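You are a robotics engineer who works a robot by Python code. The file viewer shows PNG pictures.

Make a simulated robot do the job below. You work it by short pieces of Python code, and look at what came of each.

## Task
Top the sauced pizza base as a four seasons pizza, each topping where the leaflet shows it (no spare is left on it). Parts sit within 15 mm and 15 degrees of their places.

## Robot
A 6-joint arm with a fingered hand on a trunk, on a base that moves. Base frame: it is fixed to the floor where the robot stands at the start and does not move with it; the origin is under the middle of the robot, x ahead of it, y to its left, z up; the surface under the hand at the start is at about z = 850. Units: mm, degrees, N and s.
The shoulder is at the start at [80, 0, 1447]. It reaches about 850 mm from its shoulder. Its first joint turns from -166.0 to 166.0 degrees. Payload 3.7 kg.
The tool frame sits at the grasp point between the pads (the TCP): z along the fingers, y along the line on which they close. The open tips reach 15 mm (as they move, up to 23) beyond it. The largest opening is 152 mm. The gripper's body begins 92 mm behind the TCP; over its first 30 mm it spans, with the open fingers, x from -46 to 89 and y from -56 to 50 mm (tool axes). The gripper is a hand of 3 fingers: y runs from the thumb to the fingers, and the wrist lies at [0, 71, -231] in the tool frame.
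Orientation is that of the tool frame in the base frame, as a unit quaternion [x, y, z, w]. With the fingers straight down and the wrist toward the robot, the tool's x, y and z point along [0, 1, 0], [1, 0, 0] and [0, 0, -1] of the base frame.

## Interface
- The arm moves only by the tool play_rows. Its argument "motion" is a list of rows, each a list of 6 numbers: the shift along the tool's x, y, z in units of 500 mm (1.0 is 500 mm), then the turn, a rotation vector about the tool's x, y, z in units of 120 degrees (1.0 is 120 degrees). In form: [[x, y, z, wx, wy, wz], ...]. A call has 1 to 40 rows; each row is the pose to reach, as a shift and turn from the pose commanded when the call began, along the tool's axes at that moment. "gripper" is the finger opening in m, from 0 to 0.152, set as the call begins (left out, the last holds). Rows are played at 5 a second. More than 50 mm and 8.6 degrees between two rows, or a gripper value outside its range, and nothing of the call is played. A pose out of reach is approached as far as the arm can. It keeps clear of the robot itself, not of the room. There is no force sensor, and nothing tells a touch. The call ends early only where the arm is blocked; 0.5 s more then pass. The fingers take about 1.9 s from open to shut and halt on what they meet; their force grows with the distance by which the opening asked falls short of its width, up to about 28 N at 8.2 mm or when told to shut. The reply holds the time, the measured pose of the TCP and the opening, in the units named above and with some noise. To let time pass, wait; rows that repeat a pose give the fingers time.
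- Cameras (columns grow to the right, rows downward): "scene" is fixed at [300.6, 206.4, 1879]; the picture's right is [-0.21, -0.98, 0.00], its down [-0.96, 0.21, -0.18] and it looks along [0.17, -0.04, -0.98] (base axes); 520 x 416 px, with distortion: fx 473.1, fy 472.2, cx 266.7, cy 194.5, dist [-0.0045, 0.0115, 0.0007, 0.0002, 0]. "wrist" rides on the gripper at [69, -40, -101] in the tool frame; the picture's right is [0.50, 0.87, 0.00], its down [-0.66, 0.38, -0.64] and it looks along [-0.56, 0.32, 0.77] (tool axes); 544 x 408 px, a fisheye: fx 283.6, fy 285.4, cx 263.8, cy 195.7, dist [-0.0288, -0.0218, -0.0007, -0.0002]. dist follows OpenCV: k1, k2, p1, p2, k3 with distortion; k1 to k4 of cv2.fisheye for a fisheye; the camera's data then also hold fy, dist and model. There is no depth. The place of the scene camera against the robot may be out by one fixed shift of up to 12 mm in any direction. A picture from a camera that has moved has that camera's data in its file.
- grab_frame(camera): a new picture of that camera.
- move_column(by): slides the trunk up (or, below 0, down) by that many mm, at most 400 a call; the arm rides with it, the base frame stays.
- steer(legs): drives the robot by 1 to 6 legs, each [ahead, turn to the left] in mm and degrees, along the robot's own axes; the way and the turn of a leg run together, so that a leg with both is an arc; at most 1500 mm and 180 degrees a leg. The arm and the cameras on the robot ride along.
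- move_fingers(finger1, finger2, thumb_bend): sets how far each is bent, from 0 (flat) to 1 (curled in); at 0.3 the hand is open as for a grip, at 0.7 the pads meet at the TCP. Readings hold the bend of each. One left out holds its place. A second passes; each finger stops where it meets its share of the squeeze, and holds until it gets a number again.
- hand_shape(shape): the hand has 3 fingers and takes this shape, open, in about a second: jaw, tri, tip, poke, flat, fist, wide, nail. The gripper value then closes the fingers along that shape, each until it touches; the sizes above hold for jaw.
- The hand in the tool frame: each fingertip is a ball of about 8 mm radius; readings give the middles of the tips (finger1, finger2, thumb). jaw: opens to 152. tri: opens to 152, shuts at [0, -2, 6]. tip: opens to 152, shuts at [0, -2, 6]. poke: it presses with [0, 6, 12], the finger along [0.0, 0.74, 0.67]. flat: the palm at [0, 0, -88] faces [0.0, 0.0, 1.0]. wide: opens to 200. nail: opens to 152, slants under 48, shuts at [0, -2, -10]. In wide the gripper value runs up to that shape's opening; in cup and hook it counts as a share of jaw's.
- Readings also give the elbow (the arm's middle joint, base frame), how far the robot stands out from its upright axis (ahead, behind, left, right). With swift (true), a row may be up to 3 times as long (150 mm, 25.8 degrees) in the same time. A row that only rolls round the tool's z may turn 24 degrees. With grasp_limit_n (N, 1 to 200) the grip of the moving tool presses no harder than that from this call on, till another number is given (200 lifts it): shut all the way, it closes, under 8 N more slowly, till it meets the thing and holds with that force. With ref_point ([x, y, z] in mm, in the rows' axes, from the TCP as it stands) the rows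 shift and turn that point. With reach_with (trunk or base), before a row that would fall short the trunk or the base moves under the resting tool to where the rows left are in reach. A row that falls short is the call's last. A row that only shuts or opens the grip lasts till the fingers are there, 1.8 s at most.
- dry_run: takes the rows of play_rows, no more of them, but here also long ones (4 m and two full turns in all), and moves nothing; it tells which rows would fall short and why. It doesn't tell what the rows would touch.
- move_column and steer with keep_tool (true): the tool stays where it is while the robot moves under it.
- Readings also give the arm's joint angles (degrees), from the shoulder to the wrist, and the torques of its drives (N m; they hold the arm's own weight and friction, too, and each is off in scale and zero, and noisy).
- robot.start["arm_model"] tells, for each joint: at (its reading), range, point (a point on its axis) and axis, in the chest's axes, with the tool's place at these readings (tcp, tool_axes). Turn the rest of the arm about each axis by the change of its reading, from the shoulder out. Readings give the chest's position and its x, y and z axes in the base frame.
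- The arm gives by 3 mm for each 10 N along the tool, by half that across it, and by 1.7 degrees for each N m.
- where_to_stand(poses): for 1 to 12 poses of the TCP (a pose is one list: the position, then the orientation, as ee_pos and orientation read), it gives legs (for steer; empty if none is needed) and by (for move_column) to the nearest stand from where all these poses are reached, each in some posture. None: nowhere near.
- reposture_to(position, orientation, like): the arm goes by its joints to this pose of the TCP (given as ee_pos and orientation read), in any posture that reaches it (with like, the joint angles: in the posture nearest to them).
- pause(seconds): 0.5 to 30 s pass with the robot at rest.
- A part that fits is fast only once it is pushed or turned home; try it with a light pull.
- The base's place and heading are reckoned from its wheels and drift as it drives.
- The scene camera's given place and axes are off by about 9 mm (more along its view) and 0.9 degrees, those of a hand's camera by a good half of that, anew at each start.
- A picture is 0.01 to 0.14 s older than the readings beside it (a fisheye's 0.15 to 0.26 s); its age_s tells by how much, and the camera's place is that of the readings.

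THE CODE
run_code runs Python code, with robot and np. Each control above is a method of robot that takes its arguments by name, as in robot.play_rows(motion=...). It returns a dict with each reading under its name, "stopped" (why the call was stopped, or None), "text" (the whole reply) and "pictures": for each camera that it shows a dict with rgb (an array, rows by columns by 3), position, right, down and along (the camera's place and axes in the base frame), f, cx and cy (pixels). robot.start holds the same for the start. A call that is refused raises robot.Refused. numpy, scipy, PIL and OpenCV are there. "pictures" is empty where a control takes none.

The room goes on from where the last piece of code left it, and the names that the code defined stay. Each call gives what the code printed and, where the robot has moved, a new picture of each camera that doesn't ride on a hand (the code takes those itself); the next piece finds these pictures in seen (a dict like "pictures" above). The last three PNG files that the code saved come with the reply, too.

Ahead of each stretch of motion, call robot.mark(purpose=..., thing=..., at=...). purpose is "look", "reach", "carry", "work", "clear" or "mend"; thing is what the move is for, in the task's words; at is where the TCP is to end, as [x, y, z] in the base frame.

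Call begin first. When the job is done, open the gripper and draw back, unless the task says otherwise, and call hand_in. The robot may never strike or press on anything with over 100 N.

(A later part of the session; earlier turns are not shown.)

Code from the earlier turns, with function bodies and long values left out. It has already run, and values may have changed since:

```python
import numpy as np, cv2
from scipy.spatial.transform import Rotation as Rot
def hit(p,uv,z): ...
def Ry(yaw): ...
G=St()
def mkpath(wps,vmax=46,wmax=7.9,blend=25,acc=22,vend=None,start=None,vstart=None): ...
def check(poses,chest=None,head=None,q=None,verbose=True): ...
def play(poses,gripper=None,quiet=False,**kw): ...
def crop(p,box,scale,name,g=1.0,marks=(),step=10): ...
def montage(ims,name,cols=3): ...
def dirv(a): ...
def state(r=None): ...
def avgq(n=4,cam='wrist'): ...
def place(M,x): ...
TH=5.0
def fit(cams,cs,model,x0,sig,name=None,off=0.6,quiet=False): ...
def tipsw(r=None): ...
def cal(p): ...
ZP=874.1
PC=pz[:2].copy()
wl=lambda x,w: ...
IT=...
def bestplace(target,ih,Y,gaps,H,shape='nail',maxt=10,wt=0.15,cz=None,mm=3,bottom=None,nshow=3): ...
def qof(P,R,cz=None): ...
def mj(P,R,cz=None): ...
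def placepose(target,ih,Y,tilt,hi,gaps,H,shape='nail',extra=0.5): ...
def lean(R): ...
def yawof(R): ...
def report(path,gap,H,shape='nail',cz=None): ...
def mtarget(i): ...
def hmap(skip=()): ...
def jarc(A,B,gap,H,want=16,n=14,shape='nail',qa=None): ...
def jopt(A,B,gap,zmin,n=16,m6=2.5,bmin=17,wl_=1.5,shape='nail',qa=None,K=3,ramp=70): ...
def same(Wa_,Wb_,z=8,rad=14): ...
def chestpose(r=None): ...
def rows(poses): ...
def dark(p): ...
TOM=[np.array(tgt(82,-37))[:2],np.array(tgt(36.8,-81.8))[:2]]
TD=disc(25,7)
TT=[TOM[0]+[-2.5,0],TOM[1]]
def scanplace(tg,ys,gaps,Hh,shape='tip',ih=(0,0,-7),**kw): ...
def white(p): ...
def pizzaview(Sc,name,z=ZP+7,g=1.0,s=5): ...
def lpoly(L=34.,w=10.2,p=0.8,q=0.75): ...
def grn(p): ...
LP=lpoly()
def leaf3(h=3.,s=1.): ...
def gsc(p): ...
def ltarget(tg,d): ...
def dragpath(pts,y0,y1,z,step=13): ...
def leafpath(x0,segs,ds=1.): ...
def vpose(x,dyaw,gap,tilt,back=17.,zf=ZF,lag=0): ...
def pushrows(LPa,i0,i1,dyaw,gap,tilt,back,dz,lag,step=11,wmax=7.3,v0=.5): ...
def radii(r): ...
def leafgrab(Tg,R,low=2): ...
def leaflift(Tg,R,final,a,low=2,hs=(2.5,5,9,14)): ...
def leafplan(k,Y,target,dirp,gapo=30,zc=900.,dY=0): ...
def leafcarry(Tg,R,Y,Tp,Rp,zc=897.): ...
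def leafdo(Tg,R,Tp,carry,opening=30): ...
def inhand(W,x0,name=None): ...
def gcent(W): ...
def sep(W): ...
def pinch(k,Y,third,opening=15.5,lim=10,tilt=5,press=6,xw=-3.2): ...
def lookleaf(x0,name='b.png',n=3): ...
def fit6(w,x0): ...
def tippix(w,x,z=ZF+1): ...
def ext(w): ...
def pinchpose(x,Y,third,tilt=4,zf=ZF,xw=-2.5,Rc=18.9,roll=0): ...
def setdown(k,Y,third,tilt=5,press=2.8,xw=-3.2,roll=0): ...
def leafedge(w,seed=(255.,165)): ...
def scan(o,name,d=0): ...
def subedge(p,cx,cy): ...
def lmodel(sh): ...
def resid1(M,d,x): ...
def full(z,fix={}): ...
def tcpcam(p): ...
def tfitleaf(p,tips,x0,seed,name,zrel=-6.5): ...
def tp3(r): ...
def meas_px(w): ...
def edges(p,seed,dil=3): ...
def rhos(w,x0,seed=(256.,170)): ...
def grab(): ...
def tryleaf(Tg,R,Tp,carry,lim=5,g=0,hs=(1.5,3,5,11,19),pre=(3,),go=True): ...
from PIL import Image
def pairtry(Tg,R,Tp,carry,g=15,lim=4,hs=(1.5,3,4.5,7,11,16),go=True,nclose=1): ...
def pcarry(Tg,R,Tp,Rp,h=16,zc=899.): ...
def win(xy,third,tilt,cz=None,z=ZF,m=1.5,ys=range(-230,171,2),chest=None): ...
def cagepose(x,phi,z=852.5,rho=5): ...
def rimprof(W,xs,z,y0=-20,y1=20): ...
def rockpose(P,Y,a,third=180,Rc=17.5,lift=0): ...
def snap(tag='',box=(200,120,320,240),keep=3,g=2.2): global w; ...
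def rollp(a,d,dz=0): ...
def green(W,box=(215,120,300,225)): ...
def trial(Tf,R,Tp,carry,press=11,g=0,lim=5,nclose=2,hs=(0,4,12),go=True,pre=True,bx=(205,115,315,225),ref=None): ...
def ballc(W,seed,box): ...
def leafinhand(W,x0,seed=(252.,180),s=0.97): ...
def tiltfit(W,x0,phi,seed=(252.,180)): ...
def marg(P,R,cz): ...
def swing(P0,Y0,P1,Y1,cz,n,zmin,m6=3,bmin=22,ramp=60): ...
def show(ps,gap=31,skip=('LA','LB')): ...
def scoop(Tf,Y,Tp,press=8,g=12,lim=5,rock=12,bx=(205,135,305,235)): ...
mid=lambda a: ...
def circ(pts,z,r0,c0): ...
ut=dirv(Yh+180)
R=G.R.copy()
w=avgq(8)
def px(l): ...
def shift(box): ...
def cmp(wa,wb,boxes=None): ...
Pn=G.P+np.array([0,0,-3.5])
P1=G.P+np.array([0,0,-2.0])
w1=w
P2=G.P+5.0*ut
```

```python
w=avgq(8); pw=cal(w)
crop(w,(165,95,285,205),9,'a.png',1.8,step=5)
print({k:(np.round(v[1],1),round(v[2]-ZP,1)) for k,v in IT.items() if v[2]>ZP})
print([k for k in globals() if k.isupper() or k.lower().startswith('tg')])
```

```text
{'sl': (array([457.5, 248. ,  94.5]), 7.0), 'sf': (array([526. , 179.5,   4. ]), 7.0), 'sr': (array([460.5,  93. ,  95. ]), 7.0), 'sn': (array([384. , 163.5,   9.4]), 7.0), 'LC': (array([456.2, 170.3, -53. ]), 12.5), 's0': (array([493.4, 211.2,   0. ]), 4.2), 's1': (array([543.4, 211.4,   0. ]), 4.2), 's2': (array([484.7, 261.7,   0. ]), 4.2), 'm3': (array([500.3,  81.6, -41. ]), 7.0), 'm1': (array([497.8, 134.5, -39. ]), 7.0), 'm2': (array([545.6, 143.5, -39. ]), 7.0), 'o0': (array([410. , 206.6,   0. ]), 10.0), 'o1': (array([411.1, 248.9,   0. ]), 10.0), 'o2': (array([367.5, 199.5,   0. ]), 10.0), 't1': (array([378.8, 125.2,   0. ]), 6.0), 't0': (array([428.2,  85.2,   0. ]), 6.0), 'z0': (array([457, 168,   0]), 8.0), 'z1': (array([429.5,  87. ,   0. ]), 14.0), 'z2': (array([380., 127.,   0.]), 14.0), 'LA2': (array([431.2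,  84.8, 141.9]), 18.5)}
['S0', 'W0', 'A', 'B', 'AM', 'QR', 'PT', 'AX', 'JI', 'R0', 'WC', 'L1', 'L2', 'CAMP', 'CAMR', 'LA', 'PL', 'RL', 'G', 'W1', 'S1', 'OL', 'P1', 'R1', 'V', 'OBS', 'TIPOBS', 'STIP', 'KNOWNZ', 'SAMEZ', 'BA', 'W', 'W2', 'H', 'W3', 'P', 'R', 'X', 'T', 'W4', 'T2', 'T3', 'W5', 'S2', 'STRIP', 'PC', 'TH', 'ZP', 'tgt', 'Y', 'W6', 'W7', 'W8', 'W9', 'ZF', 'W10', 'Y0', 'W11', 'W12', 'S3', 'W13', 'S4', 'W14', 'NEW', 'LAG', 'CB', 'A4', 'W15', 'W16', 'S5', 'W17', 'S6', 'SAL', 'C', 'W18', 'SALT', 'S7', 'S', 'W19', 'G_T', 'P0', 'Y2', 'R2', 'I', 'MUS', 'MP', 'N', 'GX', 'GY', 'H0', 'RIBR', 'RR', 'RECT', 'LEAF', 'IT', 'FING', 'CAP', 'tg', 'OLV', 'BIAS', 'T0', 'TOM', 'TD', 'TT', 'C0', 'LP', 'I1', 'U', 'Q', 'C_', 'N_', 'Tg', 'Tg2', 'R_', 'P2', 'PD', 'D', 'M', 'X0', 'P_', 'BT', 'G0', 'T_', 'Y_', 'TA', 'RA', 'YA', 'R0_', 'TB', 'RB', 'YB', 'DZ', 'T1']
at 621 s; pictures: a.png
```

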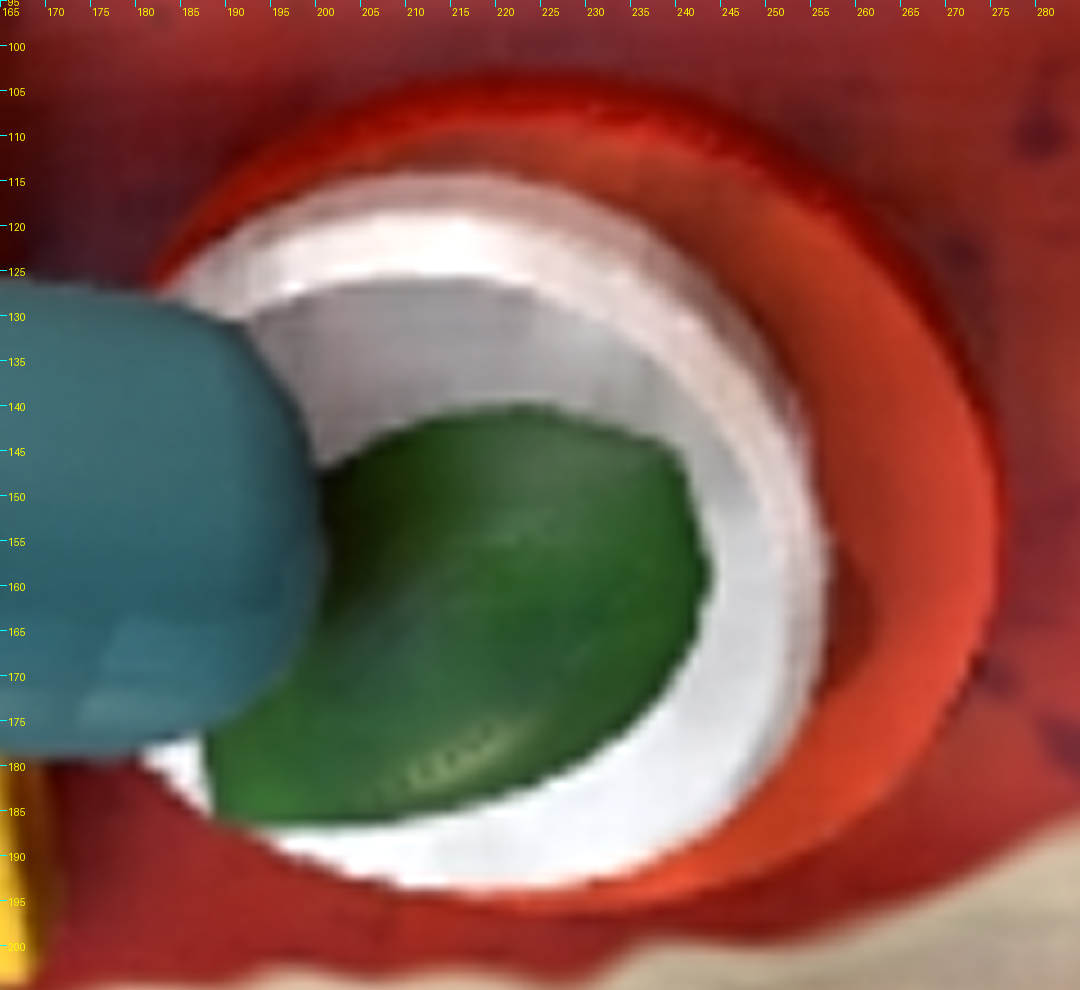

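```python
def px(l): return [(165+a/9,95+b/9) for a,b in l]
mt=px([(255,322),(320,288),(420,276),(520,285),(610,330),(690,405),(750,495),(778,590),(770,690),(735,780),(660,845),(570,883),(470,897),(380,884),(280,856),(190,805),(145,765)])
print('mozz top',circ(mt,888.1,18.6,(378,128)))
tt=px([(400,130),(520,115),(640,135),(760,195),(870,290),(950,400),(990,520),(985,630),(935,745),(850,830),(740,888),(620,910)])
print('tomato top',circ(tt,880.1,24,(378,128)))
le=px([(315,470),(380,437),(450,412),(530,402),(600,418),(670,442),(688,475),(703,530),(713,580),(697,645),(655,705),(590,757),(510,795),(420,818),(330,829),(260,828),(213,820),(205,780),(203,745)])
cw=np.array(le)
for p0,r0 in ((0,0),(0,-20),(0,20)):
    x=fit([pw],[cw],leaf3,[378,127,890,140,p0,r0,3,.97],[20,20,3,40,40,40,.3,.01],'b.png',0.3)
    X=place(leaf3(*x[6:]),x); i=np.argmin(X[:,2]); j=np.argmax(X[:len(LP),2]); print(' low',X[i].round(1),'high rim',X[j].round(1))
x=fit([pw],[cw],leaf3,[378,127,889,140,0,0,3,.97],[20,20,.1,40,.1,.1,.3,.05],'a.png',0.3)
print('tip',hit(pw,np.array(px([(213,820)]))[0],889),'base',hit(pw,np.array(px([(678,448)]))[0],889))
print(TOM, TD, TT, PC, TH)
P_,R_=tcpcam(w); print(P_, [ (P_+R_@np.array(t)).round(1) for t in G.last['fingertips']])
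```

```text
mozz top (array([378.7, 131.2,  18.5]), np.float64(0.7))
tomato top (array([377.8, 126.9,  25.1]), np.float64(0.6))
fit [380.1 130.3 892.5 145.3   1.2   2.2   3.    1. ] med res 0.22 n 19
 low [377.9 140.4 892.1] high rim [383.2 118.  893. ]
fit [380.1 130.3 892.6 145.3   1.2   2.1   3.    1. ] med res 0.22 n 19
 low [375.7 140.7 892.2] high rim [385.3 117.9 893.1]
fit [380.1 130.3 892.5 145.3   1.2   2.3   3.    1. ] med res 0.23 n 19
 low [377.9 140.4 892.1] high rim [383.2 118.  893.1]
fit [377.5 130.4 889.  145.3   0.    0.    3.    1. ] med res 0.22 n 19
tip [363.49098736 140.26655303 889.        ] base [391.60756578 120.47605907 889.        ]
[array([427.43568291,  83.45437351]), array([378.86672086, 124.57779659])] [[ 2.50000000e+01  0.00000000e+00  3.50000000e+00]
 [ 2.47861215e+01  3.26315481e+00  3.50000000e+00]
 [ 2.41481457e+01  6.47047613e+00  3.50000000e+00]
 [ 2.30969883e+01  9.56708581e+00  3.50000000e+00]
 [ 2.16506351e+01  1.25000000e+01  3.50000000e+00]
 [ 1.98338335e+01  1.52190357e+01  3.50000000e+00]
 [ 1.76776695e+01  1.76776695e+01  3.50000000e+00]
 [ 1.52190357e+01  1.98338335e+01  3.50000000e+00]
 [ 1.25000000e+01  2.16506351e+01  3.50000000e+00]
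 [ 9.56708581e+00  2.30969883e+01  3.50000000e+00]
 [ 6.47047613e+00  2.41481457e+01  3.50000000e+00]
 [ 3.26315481e+00  2.47861215e+01  3.50000000e+00]
 [ 1.53080850e-15  2.50000000e+01  3.50000000e+00]
 [-3.26315481e+00  2.47861215e+01  3.50000000e+00]
 [-6.47047613e+00  2.41481457e+01  3.50000000e+00]
 [-9.56708581e+00  2.30969883e+01  3.50000000e+00]
 [-1.25000000e+01  2.16506351e+01  3.50000000e+00]
 [-1.52190357e+01  1.98338335e+01  3.50000000e+00]
 [-1.76776695e+01  1.76776695e+01  3.50000000e+00]
 [-1.98338335e+01  1.52190357e+01  3.50000000e+00]
 [-2.16506351e+01  1.25000000e+01  3.50000000e+00]
 [-2.30969883e+01  9.56708581e+00  3.50000000e+00]
 [-2.41481457e+01  6.47047613e+00  3.50000000e+00]
 [-2.47861215e+01  3.26315481e+00  3.50000000e+00]
 [-2.50000000e+01  3.06161700e-15  3.50000000e+00]
 [-2.47861215e+01 -3.26315481e+00  3.50000000e+00]
 [-2.41481457e+01 -6.47047613e+00  3.50000000e+00]
 [-2.30969883e+01 -9.56708581e+00  3.50000000e+00]
 [-2.16506351e+01 -1.25000000e+01  3.50000000e+00]
 [-1.98338335e+01 -1.52190357e+01  3.50000000e+00]
 [-1.76776695e+01 -1.76776695e+01  3.50000000e+00]
 [-1.52190357e+01 -1.98338335e+01  3.50000000e+00]
 [-1.25000000e+01 -2.16506351e+01  3.50000000e+00]
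 [-9.56708581e+00 -2.30969883e+01  3.50000000e+00]
 [-6.47047613e+00 -2.41481457e+01  3.50000000e+00]
 [-3.26315481e+00 -2.47861215e+01  3.50000000e+00]
 [-4.59242550e-15 -2.50000000e+01  3.50000000e+00]
 [ 3.26315481e+00 -2.47861215e+01  3.50000000e+00]
 [ 6.47047613e+00 -2.41481457e+01  3.50000000e+00]
 [ 9.56708581e+00 -2.30969883e+01  3.50000000e+00]
 [ 1.25000000e+01 -2.16506351e+01  3.50000000e+00]
 [ 1.52190357e+01 -1.98338335e+01  3.50000000e+00]
 [ 1.76776695e+01 -1.76776695e+01  3.50000000e+00]
 [ 1.98338335e+01 -1.52190357e+01  3.50000000e+00]
 [ 2.16506351e+01 -1.25000000e+01  3.50000000e+00]
 [ 2.30969883e+01 -9.56708581e+00  3.50000000e+00]
 [ 2.41481457e+01 -6.47047613e+00  3.50000000e+00]
 [ 2.47861215e+01 -3.26315481e+00  3.50000000e+00]
 [ 2.50000000e+01  0.00000000e+00 -3.50000000e+00]
 [ 2.47861215e+01  3.26315481e+00 -3.50000000e+00]
 [ 2.41481457e+01  6.47047613e+00 -3.50000000e+00]
 [ 2.30969883e+01  9.56708581e+00 -3.50000000e+00]
 [ 2.16506351e+01  1.25000000e+01 -3.50000000e+00]
 [ 1.98338335e+01  1.52190357e+01 -3.50000000e+00]
 [ 1.76776695e+01  1.76776695e+01 -3.50000000e+00]
 [ 1.52190357e+01  1.98338335e+01 -3.50000000e+00]
 [ 1.25000000e+01  2.16506351e+01 -3.50000000e+00]
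 [ 9.56708581e+00  2.30969883e+01 -3.50000000e+00]
 [ 6.47047613e+00  2.41481457e+01 -3.50000000e+00]
 [ 3.26315481e+00  2.47861215e+01 -3.50000000e+00]
 [ 1.53080850e-15  2.50000000e+01 -3.50000000e+00]
 [-3.26315481e+00  2.47861215e+01 -3.50000000e+00]
 [-6.47047613e+00  2.41481457e+01 -3.50000000e+00]
 [-9.56708581e+00  2.30969883e+01 -3.50000000e+00]
 [-1.25000000e+01  2.16506351e+01 -3.50000000e+00]
 [-1.52190357e+01  1.98338335e+01 -3.50000000e+00]
 [-1.76776695e+01  1.76776695e+01 -3.50000000e+00]
 [-1.98338335e+01  1.52190357e+01 -3.50000000e+00]
 [-2.16506351e+01  1.25000000e+01 -3.50000000e+00]
 [-2.30969883e+01  9.56708581e+00 -3.50000000e+00]
 [-2.41481457e+01  6.47047613e+00 -3.50000000e+00]
 [-2.47861215e+01  3.26315481e+00 -3.50000000e+00]
 [-2.50000000e+01  3.06161700e-15 -3.50000000e+00]
 [-2.47861215e+01 -3.26315481e+00 -3.50000000e+00]
 [-2.41481457e+01 -6.47047613e+00 -3.50000000e+00]
 [-2.30969883e+01 -9.56708581e+00 -3.50000000e+00]
 [-2.16506351e+01 -1.25000000e+01 -3.50000000e+00]
 [-1.98338335e+01 -1.52190357e+01 -3.50000000e+00]
 [-1.76776695e+01 -1.76776695e+01 -3.50000000e+00]
 [-1.52190357e+01 -1.98338335e+01 -3.50000000e+00]
 [-1.25000000e+01 -2.16506351e+01 -3.50000000e+00]
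 [-9.56708581e+00 -2.30969883e+01 -3.50000000e+00]
 [-6.47047613e+00 -2.41481457e+01 -3.50000000e+00]
 [-3.26315481e+00 -2.47861215e+01 -3.50000000e+00]
 [-4.59242550e-15 -2.50000000e+01 -3.50000000e+00]
 [ 3.26315481e+00 -2.47861215e+01 -3.50000000e+00]
 [ 6.47047613e+00 -2.41481457e+01 -3.50000000e+00]
 [ 9.56708581e+00 -2.30969883e+01 -3.50000000e+00]
 [ 1.25000000e+01 -2.16506351e+01 -3.50000000e+00]
 [ 1.52190357e+01 -1.98338335e+01 -3.50000000e+00]
 [ 1.76776695e+01 -1.76776695e+01 -3.50000000e+00]
 [ 1.98338335e+01 -1.52190357e+01 -3.50000000e+00]
 [ 2.16506351e+01 -1.25000000e+01 -3.50000000e+00]
 [ 2.30969883e+01 -9.56708581e+00 -3.50000000e+00]
 [ 2.41481457e+01 -6.47047613e+00 -3.50000000e+00]
 [ 2.47861215e+01 -3.26315481e+00 -3.50000000e+00]] [array([426.43568291,  83.45437351]), array([378.86672086, 124.57779659])] [457.14811583 168.36710124] 5.0
[377.19949229 109.55801556 892.16992104] [array([403. ,  84.3, 898. ]), array([343.5,  99.2, 898.2]), array([386. , 142.8, 899.2])]
at 621 s; pictures: b.png, a.png
```

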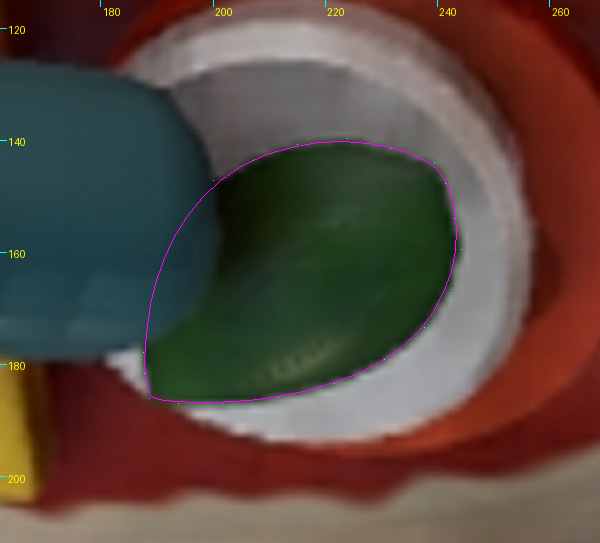

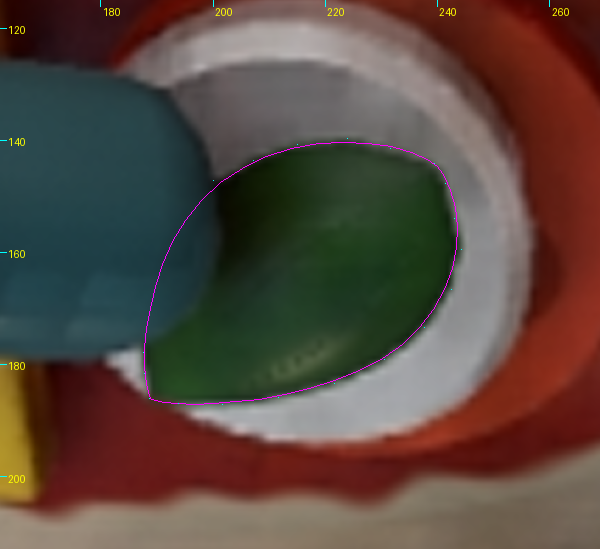

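```python
w1=w
P1=G.P+np.array([0,0,2.5]); P2=P1+4*ut+np.array([0,0,1.5]); P3=P2+2*ut+np.array([0,0,6])
robot.mark(purpose='clear',thing='basil leaf',at=[float(v) for v in P3])
play(mkpath([(P1,R),(P2,R),(P3,R)],vmax=2.6,acc=2.0,blend=0))
snap('up',box=(170,85,300,215),g=1.8); state(); print(tipsw())
```

```text
t 622.7 pos [378.6 114.2 900.9] err [0.4 0.2 2.5] [ 0.14  0.21 -0.15] gap 53.4 stopped None
up t 622.7 tcp [379.3 114.9 901.5] cmdz 898.4 rad [36.1 35.3 34.4] tz [-6.  -5.9 -6. ] J2 8.91
tips [[31.3, 17.9, -6.0], [-30.0, 18.6, -5.9], [0.2, -34.4, -6.0]] bend [0.59, 0.59, 0.46] tq [-0.73, 8.91, 3.11, 5.57, 0.75, -0.42, 0.04] gap 53.4
[[404.30293092  88.87538348 906.74150153]
 [344.86275844 103.87641614 906.89934566]
 [387.61368029 147.38970331 906.94955881]]
at 623 s; pictures: scene, a.png
```

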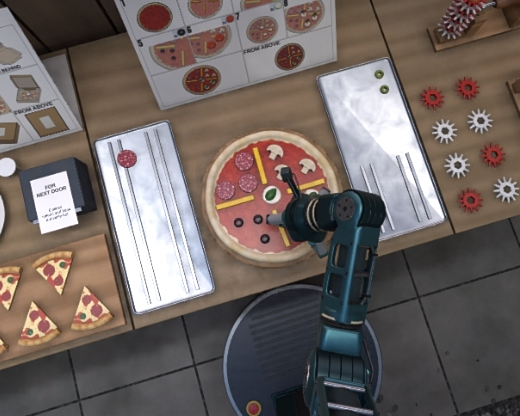

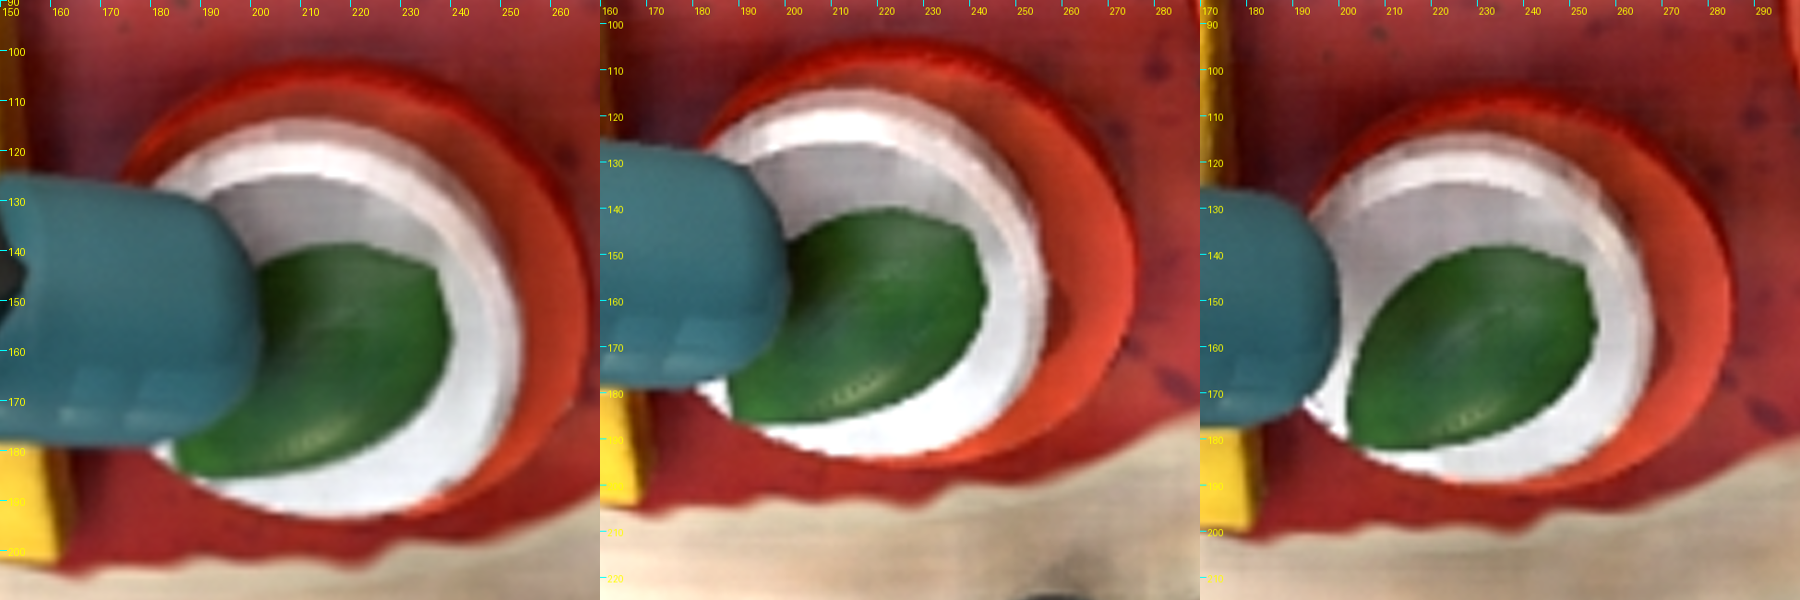

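```python
w=avgq(8); pw=cal(w); wlast=w
cw=leafedge(w,(228.,160))
x=fit([pw],[cw],leaf3,[378,130,889,145,0,0,3,.97],[20,20,.5,40,3,3,.3,.05],'a.png',0.6); print(x)
cw0=leafedge(w,(350.,78))
x0=fit([pw],[cw0],leaf3,[431,85,889,142,0,0,3,.97],[20,20,.5,40,3,3,.3,.05],'b.png',0.6); print(x0)
IT['LA3']=(IT['LA2'][0],np.array([x[0],x[1],x[3]]),ZP+18.5)
IT['z2']=(IT['z2'][0],np.array([378.7,130.7,0]),IT['z2'][2])
print(yawof(R), G.P)
```

```text
fit [3.768e+02 1.300e+02 8.890e+02 1.454e+02 8.000e-01 1.000e+00 3.000e+00
 1.000e+00] med res 0.17 n 204
[3.76773735e+02 1.30032038e+02 8.89040845e+02 1.45401774e+02
 7.53303162e-01 9.84838291e-01 3.00000000e+00 1.01537510e+00]
fit [ 4.288e+02  8.470e+01  8.890e+02  1.425e+02 -3.000e-01  2.600e+00
  3.000e+00  1.000e+00] med res 0.22 n 227
[ 4.28755773e+02  8.46581650e+01  8.89031713e+02  1.42528572e+02
 -3.10643623e-01  2.64180477e+00  3.00000000e+00  1.00557734e+00]
-104.67092554397595 [378.2252346  113.97774695 898.4064315 ]
at 623 s; pictures: a.png, b.png
```

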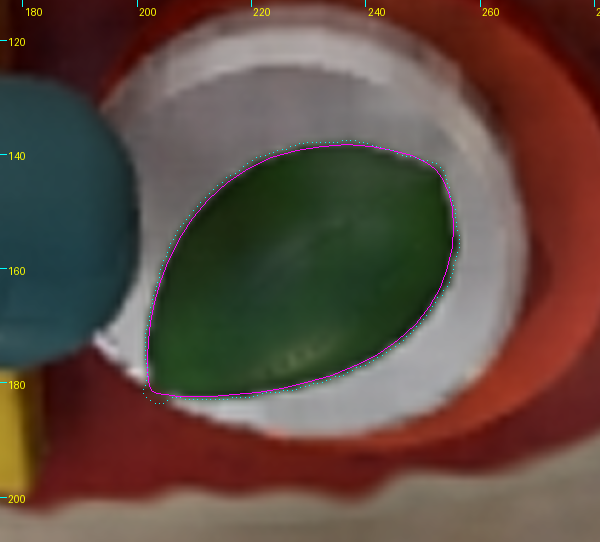

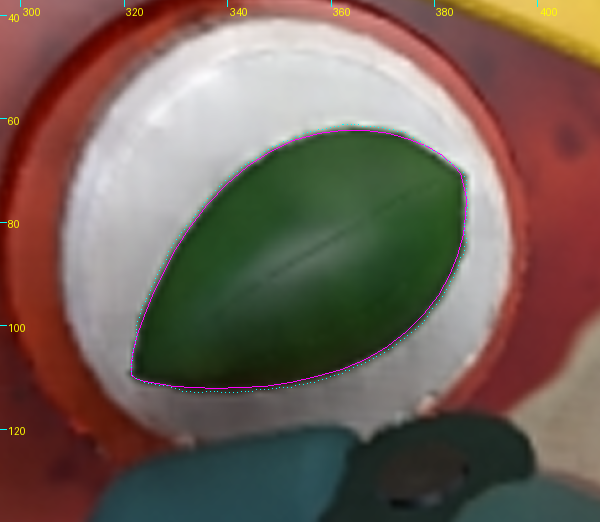

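```python
for Pe,ye in (([440,-110,1000],-104.7),([470,-120,1030],-95),([480,-100,1020],-90),([500,-120,1050],-90)):
    path=mkpath([(G.P+[8,0,55],R),(np.array(Pe,float),Ry(ye))],blend=25)
    print(Pe,ye,check(path))
```

```text
row 3 no ik [404.  40. 969.]
row 4 no ik [413.   1. 977.]
row 5 no ik [423. -38. 985.]
row 6 no ik [432. -75. 993.]
row 7 no ik [437. -99. 998.]
row 8 no ik [ 440. -110. 1000.]
n 9 q end [  31.   11.    0.   99.   43. -112.   95.] min [  27.    5.    0.   96.   41. -112.   92.] max [  31.   11.    0.  101.   43. -103.   96.]
[440, -110, 1000] -104.7 False
row 3 no ik [415.  34. 980.]
row 4 no ik [429.  -6. 993.]
row 5 no ik [ 443.  -46. 1006.]
row 6 no ik [ 457.  -84. 1018.]
row 7 no ik [ 466. -109. 1026.]
row 8 no ik [ 470. -120. 1030.]
n 9 q end [  32.   12.    0.   98.   43. -114.   94.] min [  27.    5.    0.   96.   41. -114.   92.] max [  32.   12.    0.  101.   43. -103.   97.]
[470, -120, 1030] -95 False
row 3 no ik [418.  42. 976.]
row 4 no ik [434.   6. 987.]
row 5 no ik [450. -31. 999.]
row 6 no ik [ 465.  -67. 1010.]
row 7 no ik [ 475.  -89. 1017.]
row 8 no ik [ 480. -100. 1020.]
n 9 q end [  31.   12.    0.   98.   43. -113.   93.] min [  27.    5.    0.   96.   41. -113.   92.] max [  31.   12.    0.  101.   43. -103.   96.]
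[480, -100, 1020] -90 False
row 3 no ik [418.  48. 981.]
row 4 no ik [435.  14. 995.]
row 5 no ik [ 452.  -21. 1009.]
row 6 no ik [ 469.  -55. 1023.]
row 7 no ik [ 485.  -89. 1037.]
row 8 no ik [ 495. -110. 1046.]
row 9 jump [  30.   12.    0.   98.   43. -113.   95.] [  44.   58.    0.   33.   33. -114.   59.]
n 10 q end [  44.   58.    0.   33.   33. -114.   59.] min [  27.    5.    0.   33.   33. -114.   59.] max [  44.   58.    0.  101.   43. -103.   96.]
[500, -120, 1050] -90 False
at 623 s; pictures: none, as the robot has not moved
```

```python
best=[]
for Pe in ([450,-110,1020],[470,-130,1030]):
  for az in (-60,-45,-30,-15):
    for tl in (15,25):
      for ye in (-104.7,-90):
        d=np.array([np.cos(np.radians(az)),np.sin(np.radians(az)),0]); ax=np.cross([0,0,-1.],d)
        Re=Rot.from_rotvec(ax*np.radians(tl)).as_matrix()@Ry(ye)
        path=mkpath([(G.P+[10,-3,50],R),(np.array(Pe,float),Re)],blend=25)
        if check(path,verbose=False):
            print(Pe,az,tl,ye,end=' '); check(path)
```

```text
[450, -110, 1020] -60 25 -104.7 n 9 q end [  44.   23.    0.   94.   29. -109.   72.] min [  27.    5.    0.   94.   29. -112.   72.] max [  44.   23.    0.  101.   42. -103.   96.]
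[450, -110, 1020] -45 15 -104.7 n 9 q end [  48.   29.    0.   84.   38. -114.   73.] min [  27.    5.    0.   84.   38. -115.   73.] max [  48.   29.    0.  100.   42. -103.   96.]
[450, -110, 1020] -45 25 -104.7 n 9 q end [  47.   22.    0.   94.   36. -108.   69.] min [  27.    5.    0.   94.   36. -111.   69.] max [  47.   22.    0.  102.   42. -103.   96.]
[450, -110, 1020] -30 15 -104.7 n 9 q end [  50.   29.    0.   83.   42. -114.   72.] min [  27.    5.    0.   83.   41. -115.   72.] max [  50.   29.    0.  100.   42. -103.   96.]
[450, -110, 1020] -30 25 -104.7 n 9 q end [  51.   22.    0.   92.   43. -108.   67.] min [  27.    5.    0.   92.   41. -111.   67.] max [  51.   22.    0.  102.   43. -103.   95.]
[450, -110, 1020] -15 15 -104.7 n 9 q end [  51.   30.    0.   80.   46. -114.   71.] min [  27.    5.    0.   80.   41. -115.   71.] max [  51.   30.    0.  100.   46. -103.   96.]
[450, -110, 1020] -15 25 -104.7 n 9 q end [  54.   24.    0.   88.   49. -110.   65.] min [  27.    5.    0.   88.   41. -112.   65.] max [  54.   24.    0.  101.   49. -103.   95.]
[470, -130, 1030] -60 15 -104.7 n 9 q end [  46.   35.    0.   76.   33. -112.   73.] min [  27.    5.    0.   76.   33. -115.   73.] max [  46.   35.    0.  100.   42. -103.   96.]
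[470, -130, 1030] -60 25 -104.7 n 9 q end [  44.   28.    0.   88.   29. -108.   71.] min [  27.    5.    0.   88.   29. -112.   71.] max [  44.   28.    0.  101.   42. -103.   96.]
[470, -130, 1030] -45 15 -104.7 n 9 q end [  48.   34.    0.   77.   37. -112.   72.] min [  27.    5.    0.   77.   37. -114.   72.] max [  48.   34.    0.  100.   42. -103.   96.]
[470, -130, 1030] -45 25 -104.7 n 9 q end [  48.   27.    0.   88.   35. -107.   68.] min [  27.    5.    0.   88.   35. -112.   68.] max [  48.   27.    0.  101.   42. -103.   96.]
[470, -130, 1030] -30 15 -104.7 n 9 q end [  50.   34.    0.   75.   41. -112.   70.] min [  27.    5.    0.   75.   41. -114.   70.] max [  50.   34.    0.  100.   42. -103.   96.]
[470, -130, 1030] -30 25 -104.7 n 9 q end [  51.   27.    0.   86.   42. -107.   66.] min [  27.    5.    0.   86.   41. -111.   66.] max [  51.   27.    0.  101.   42. -103.   96.]
[470, -130, 1030] -15 15 -104.7 n 9 q end [  51.   35.    0.   72.   45. -112.   69.] min [  27.    5.    0.   72.   41. -114.   69.] max [  51.   35.    0.  100.   45. -103.   96.]
[470, -130, 1030] -15 25 -104.7 n 9 q end [  54.   29.    0.   81.   49. -109.   64.] min [  27.    5.    0.   81.   41. -112.   64.] max [  54.   29.    0.  100.   49. -103.   95.]
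at 623 s; pictures: none, as the robot has not moved
```

```python
Pe=np.array([450,-110,1020.]); d=dirv(-45) if len(dirv(-45))==3 else np.r_[dirv(-45),0]
Re=Rot.from_rotvec(np.cross([0,0,-1.],d)*np.radians(25)).as_matrix()@Ry(-104.7)
Pm=G.P+[10,-3,50]
robot.mark(purpose='clear',thing='pizza',at=[float(v) for v in Pe])
play(mkpath([(Pm,R)],vend=22))
wtop=avgq(4)
path=mkpath([(Pe,Re)]); assert check(path)
play(path,gripper=110)
Sc=avgq(10,'scene'); wend=avgq(4)
pizzaview(cal(Sc),'a.png',s=4)
crop(wtop,(0,0,544,408),2,'b.png',1.4,step=0)
crop(Sc,(0,0,520,416),3,'c.png',1.0,step=0)
```

```text
t 623.8 pos [389.9 110.7 951.5] err [ 1.7 -0.3  3.1] [ 0.13  0.1  -0.15] gap 53.4 stopped None
n 8 q end [  47.   22.    0.   94.   36. -108.   69.] min [  28.    8.    0.   94.   36. -111.   69.] max [  47.   22.    0.  102.   42. -108.   95.]
t 625.9 pos [ 452.6 -108.1 1022.7] err [2.6 1.9 2.7] [0.13 0.05 0.13] gap 106.1 stopped None
at 626 s; pictures: scene, a.png, b.png, c.png
```

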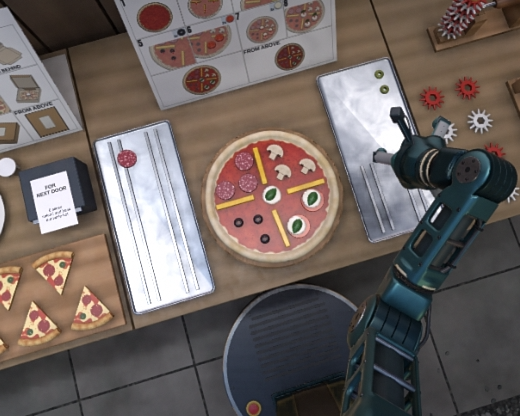

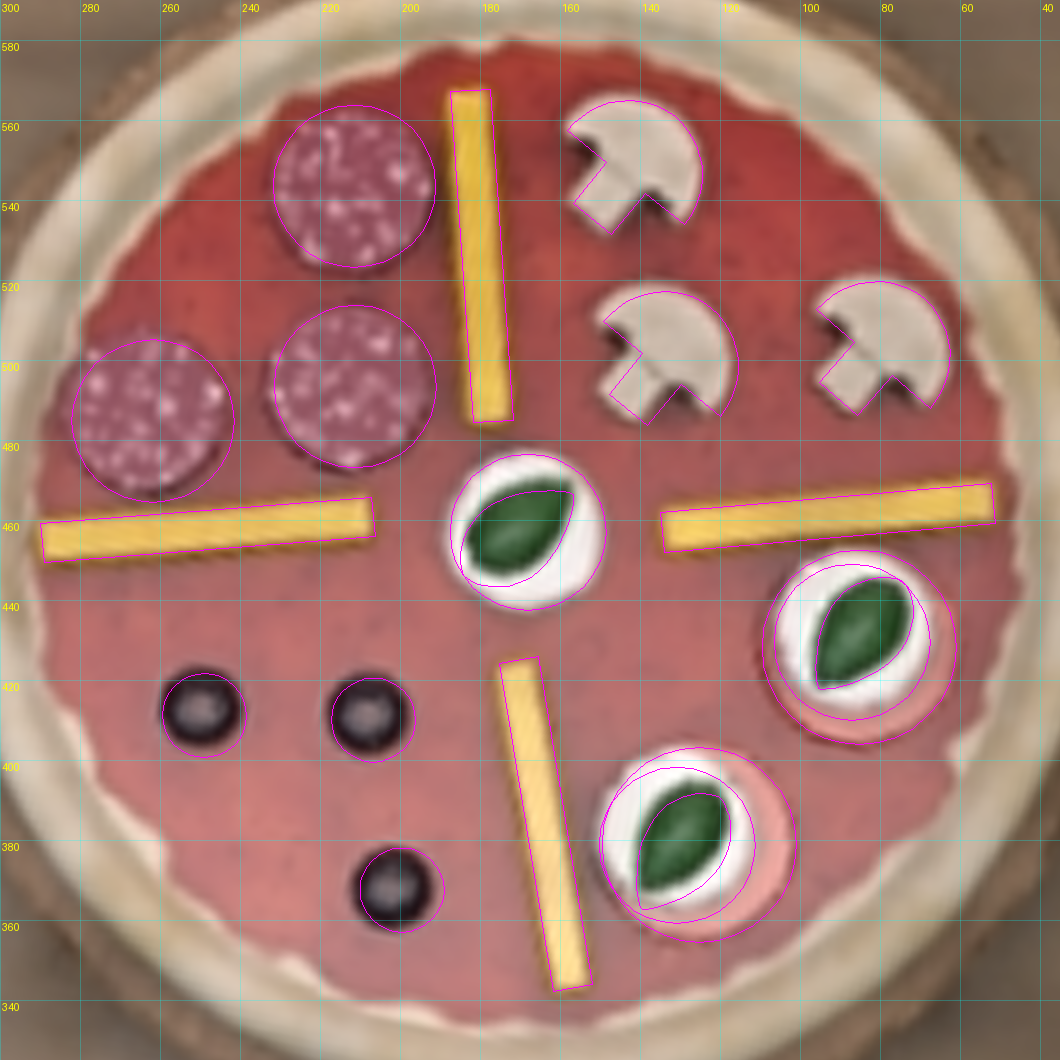

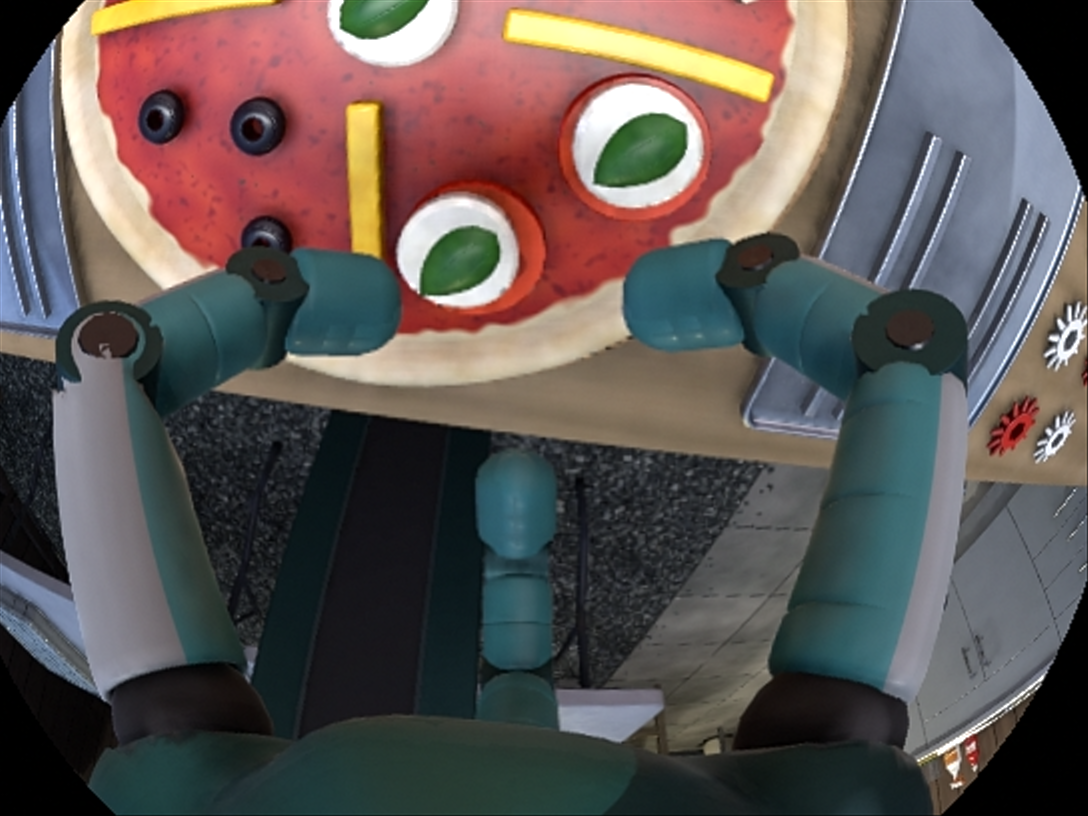

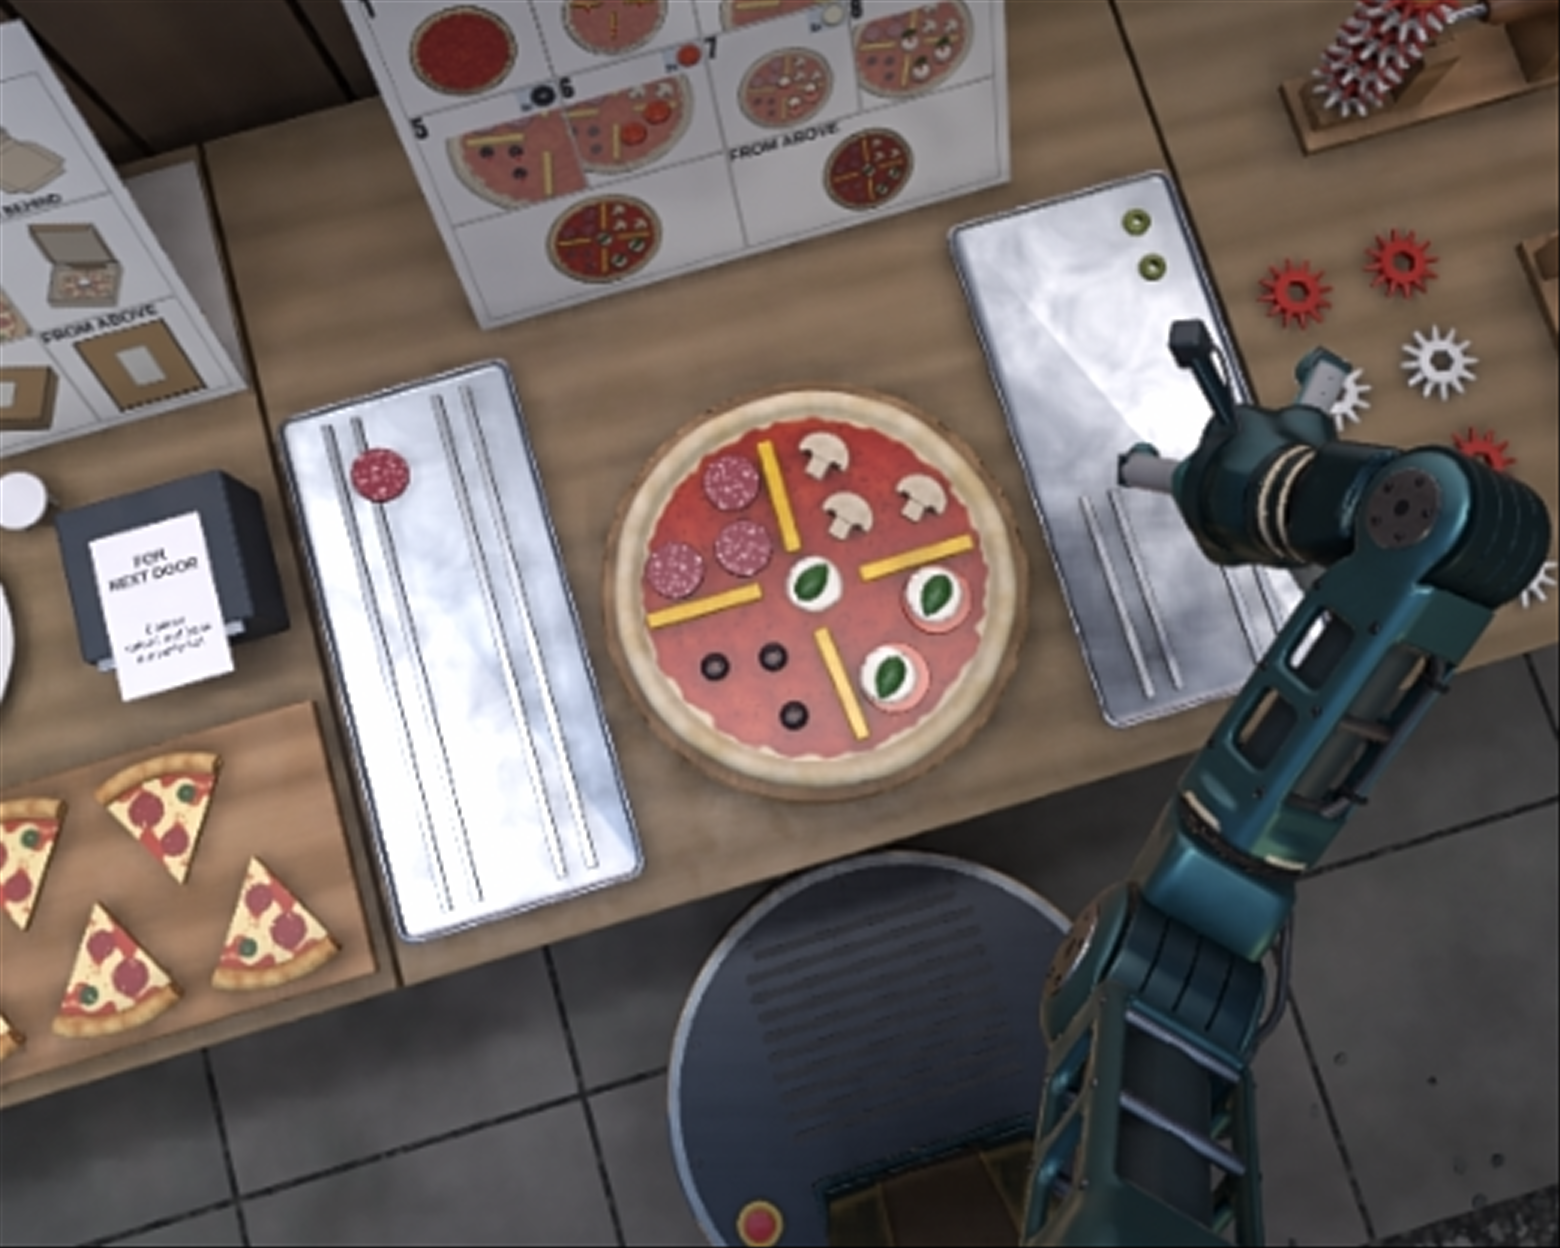

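```python
s0=robot.start['pictures']['scene']['rgb'].astype(np.float32); s1=Sc['rgb']
g0=cv2.cvtColor(s0.astype(np.uint8),cv2.COLOR_RGB2GRAY); g1=cv2.cvtColor(np.clip(s1*s0.mean()/s1.mean(),0,255).astype(np.uint8),cv2.COLOR_RGB2GRAY)
Image.fromarray(np.dstack([g0,g1,g1])).resize((1560,1248),Image.BICUBIC).save('a.png')
L_=[(k,globals()[k]) for k in ['W0','W1','W2','W3','W4','W5','W6','W7'] if isinstance(globals()[k],dict) and 'rgb' in globals()[k]]
print([k for k,_ in L_])
montage([Image.fromarray(np.clip(v['rgb']*1.2,0,255).astype(np.uint8)).resize((480,360)) for _,v in L_],'b.png',4)
import os; print(sorted(os.listdir('.')))
for k in ['tgt','SALT','OLV','TT','BT','MUS','LA','PL','RL']:
    v=globals()[k]; s=str(v); print(k,s[:500])
```

```text
['W0', 'W1', 'W2', 'W3', 'W4', 'W5', 'W6', 'W7']
['.link', '.mark', '.new', '.shown', 'W0.png', 'W3.png', 'a.png', 'b.png', 'c.png', 'l.png', 'l2.png', 'l3.png', 'now.json', 'pics', 'printed.txt', 'pv.png', 's.png', 's_leaf.png', 't.png', 'tw.png', 'w.png']
tgt <function tgt at 0x7f3fa9fec0e0>
SALT [array([493.35401298, 211.18559037]), array([543.43018253, 211.3506442 ]), array([484.71633679, 261.72508532])]
OLV [array([410.43453253, 206.64138941]), array([411.05762854, 248.85633642]), array([368.43616526, 199.05211102])]
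TT [array([426.43568291,  83.45437351]), array([378.86672086, 124.57779659])]
BT (195, 95, 315, 215)
MUS [array([500.23931666, 132.48620922]), array([549.58337797, 141.01929852]), array([500.50895738,  81.21460603])]
LA [697.7757413  375.08081372 850.        ]
PL [ 687.52693009  105.588868   1032.80223254]
RL [[-0.7557544   0.34372927  0.55739168]
 [ 0.44080921  0.89647979  0.04484667]
 [-0.48427526  0.27959645 -0.82903757]]
at 626 s; pictures: a.png, b.png
```

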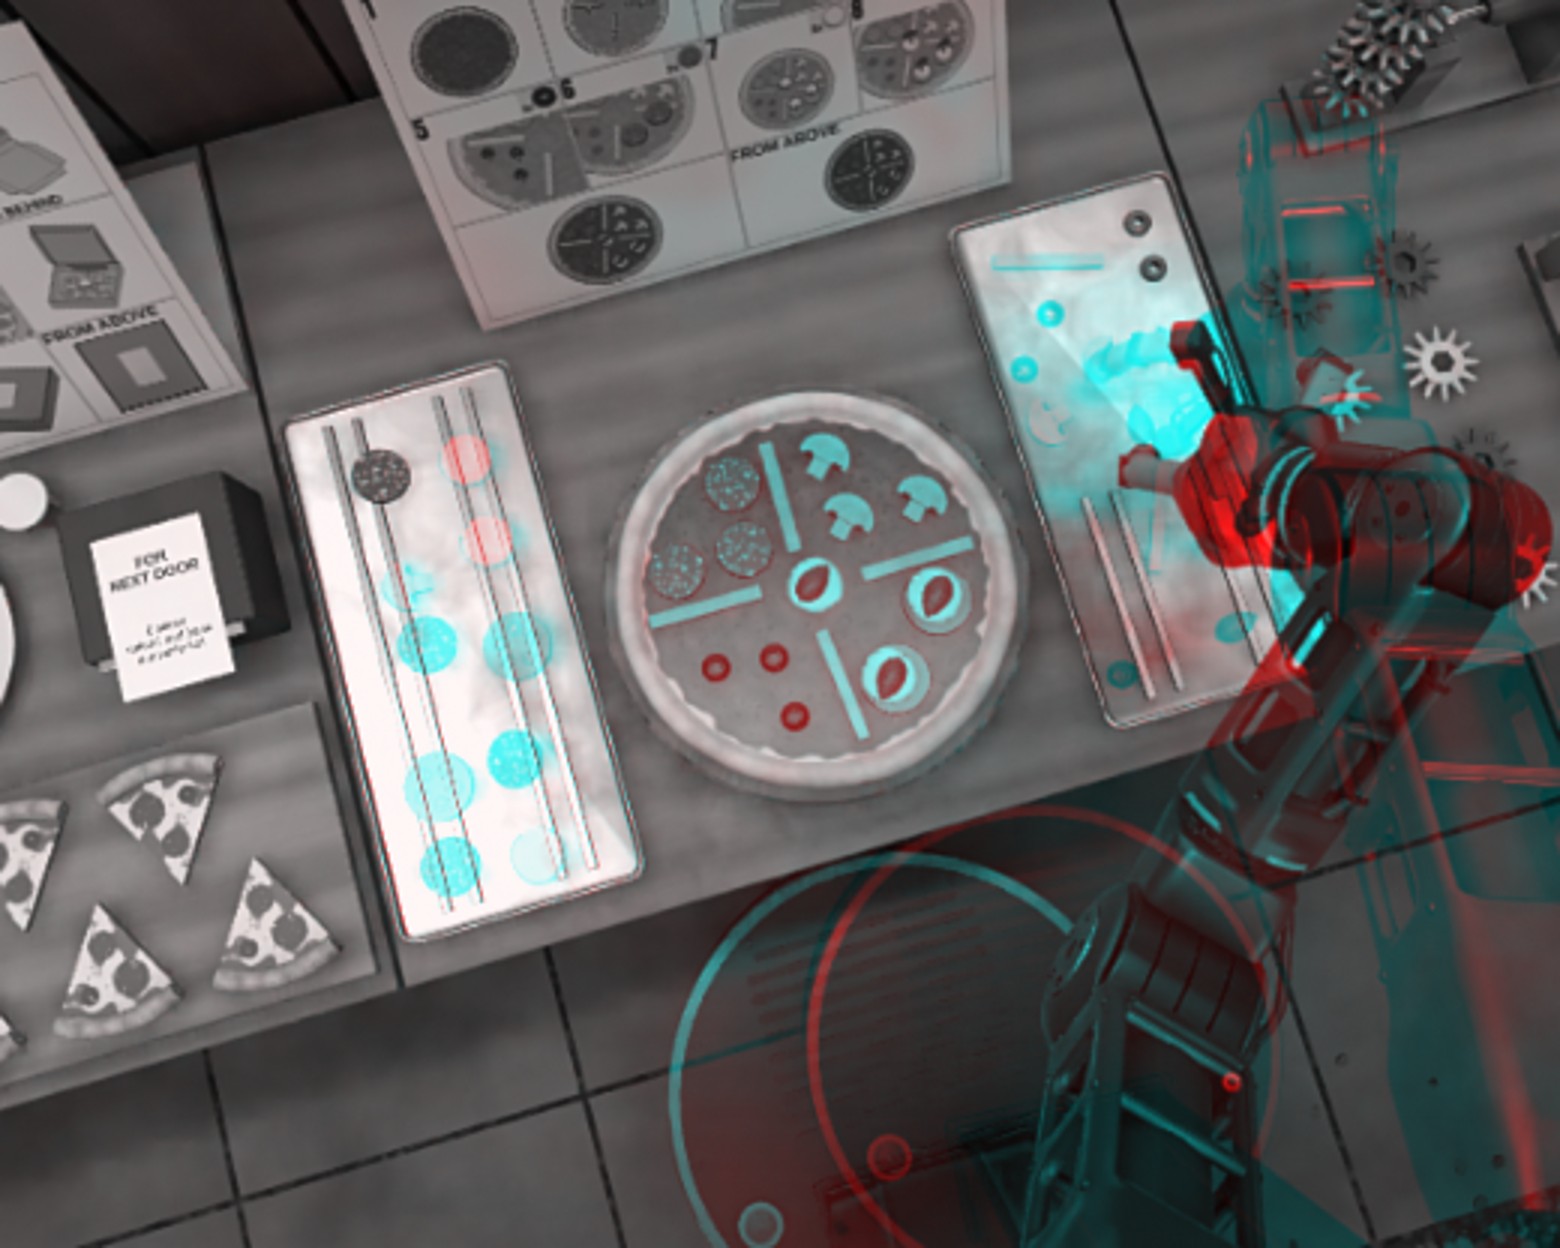

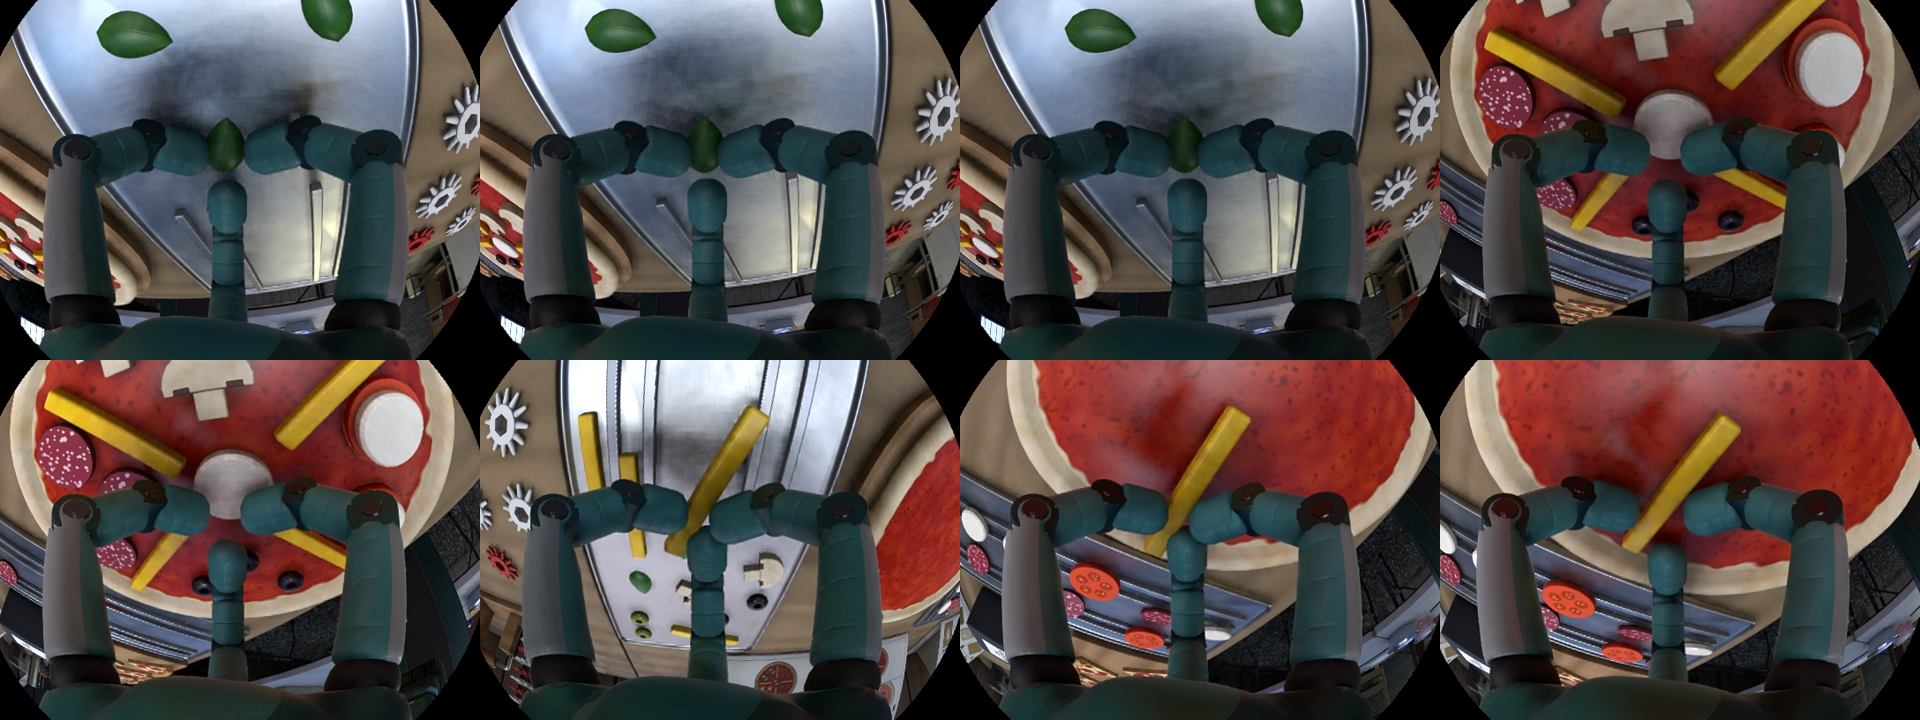

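```python
for n in ('l.png','l2.png','l3.png'): print(n,Image.open(n).size)
for n,o in zip(('l.png','l2.png','l3.png'),('a.png','b.png','c.png')):
    I_=Image.open(n).convert('RGB'); I_.thumbnail((1600,1600)); I_.save(o)
```

```text
l.png (1120, 1120)
l2.png (1505, 1260)
l3.png (1200, 960)
at 626 s; pictures: a.png, b.png, c.png
```

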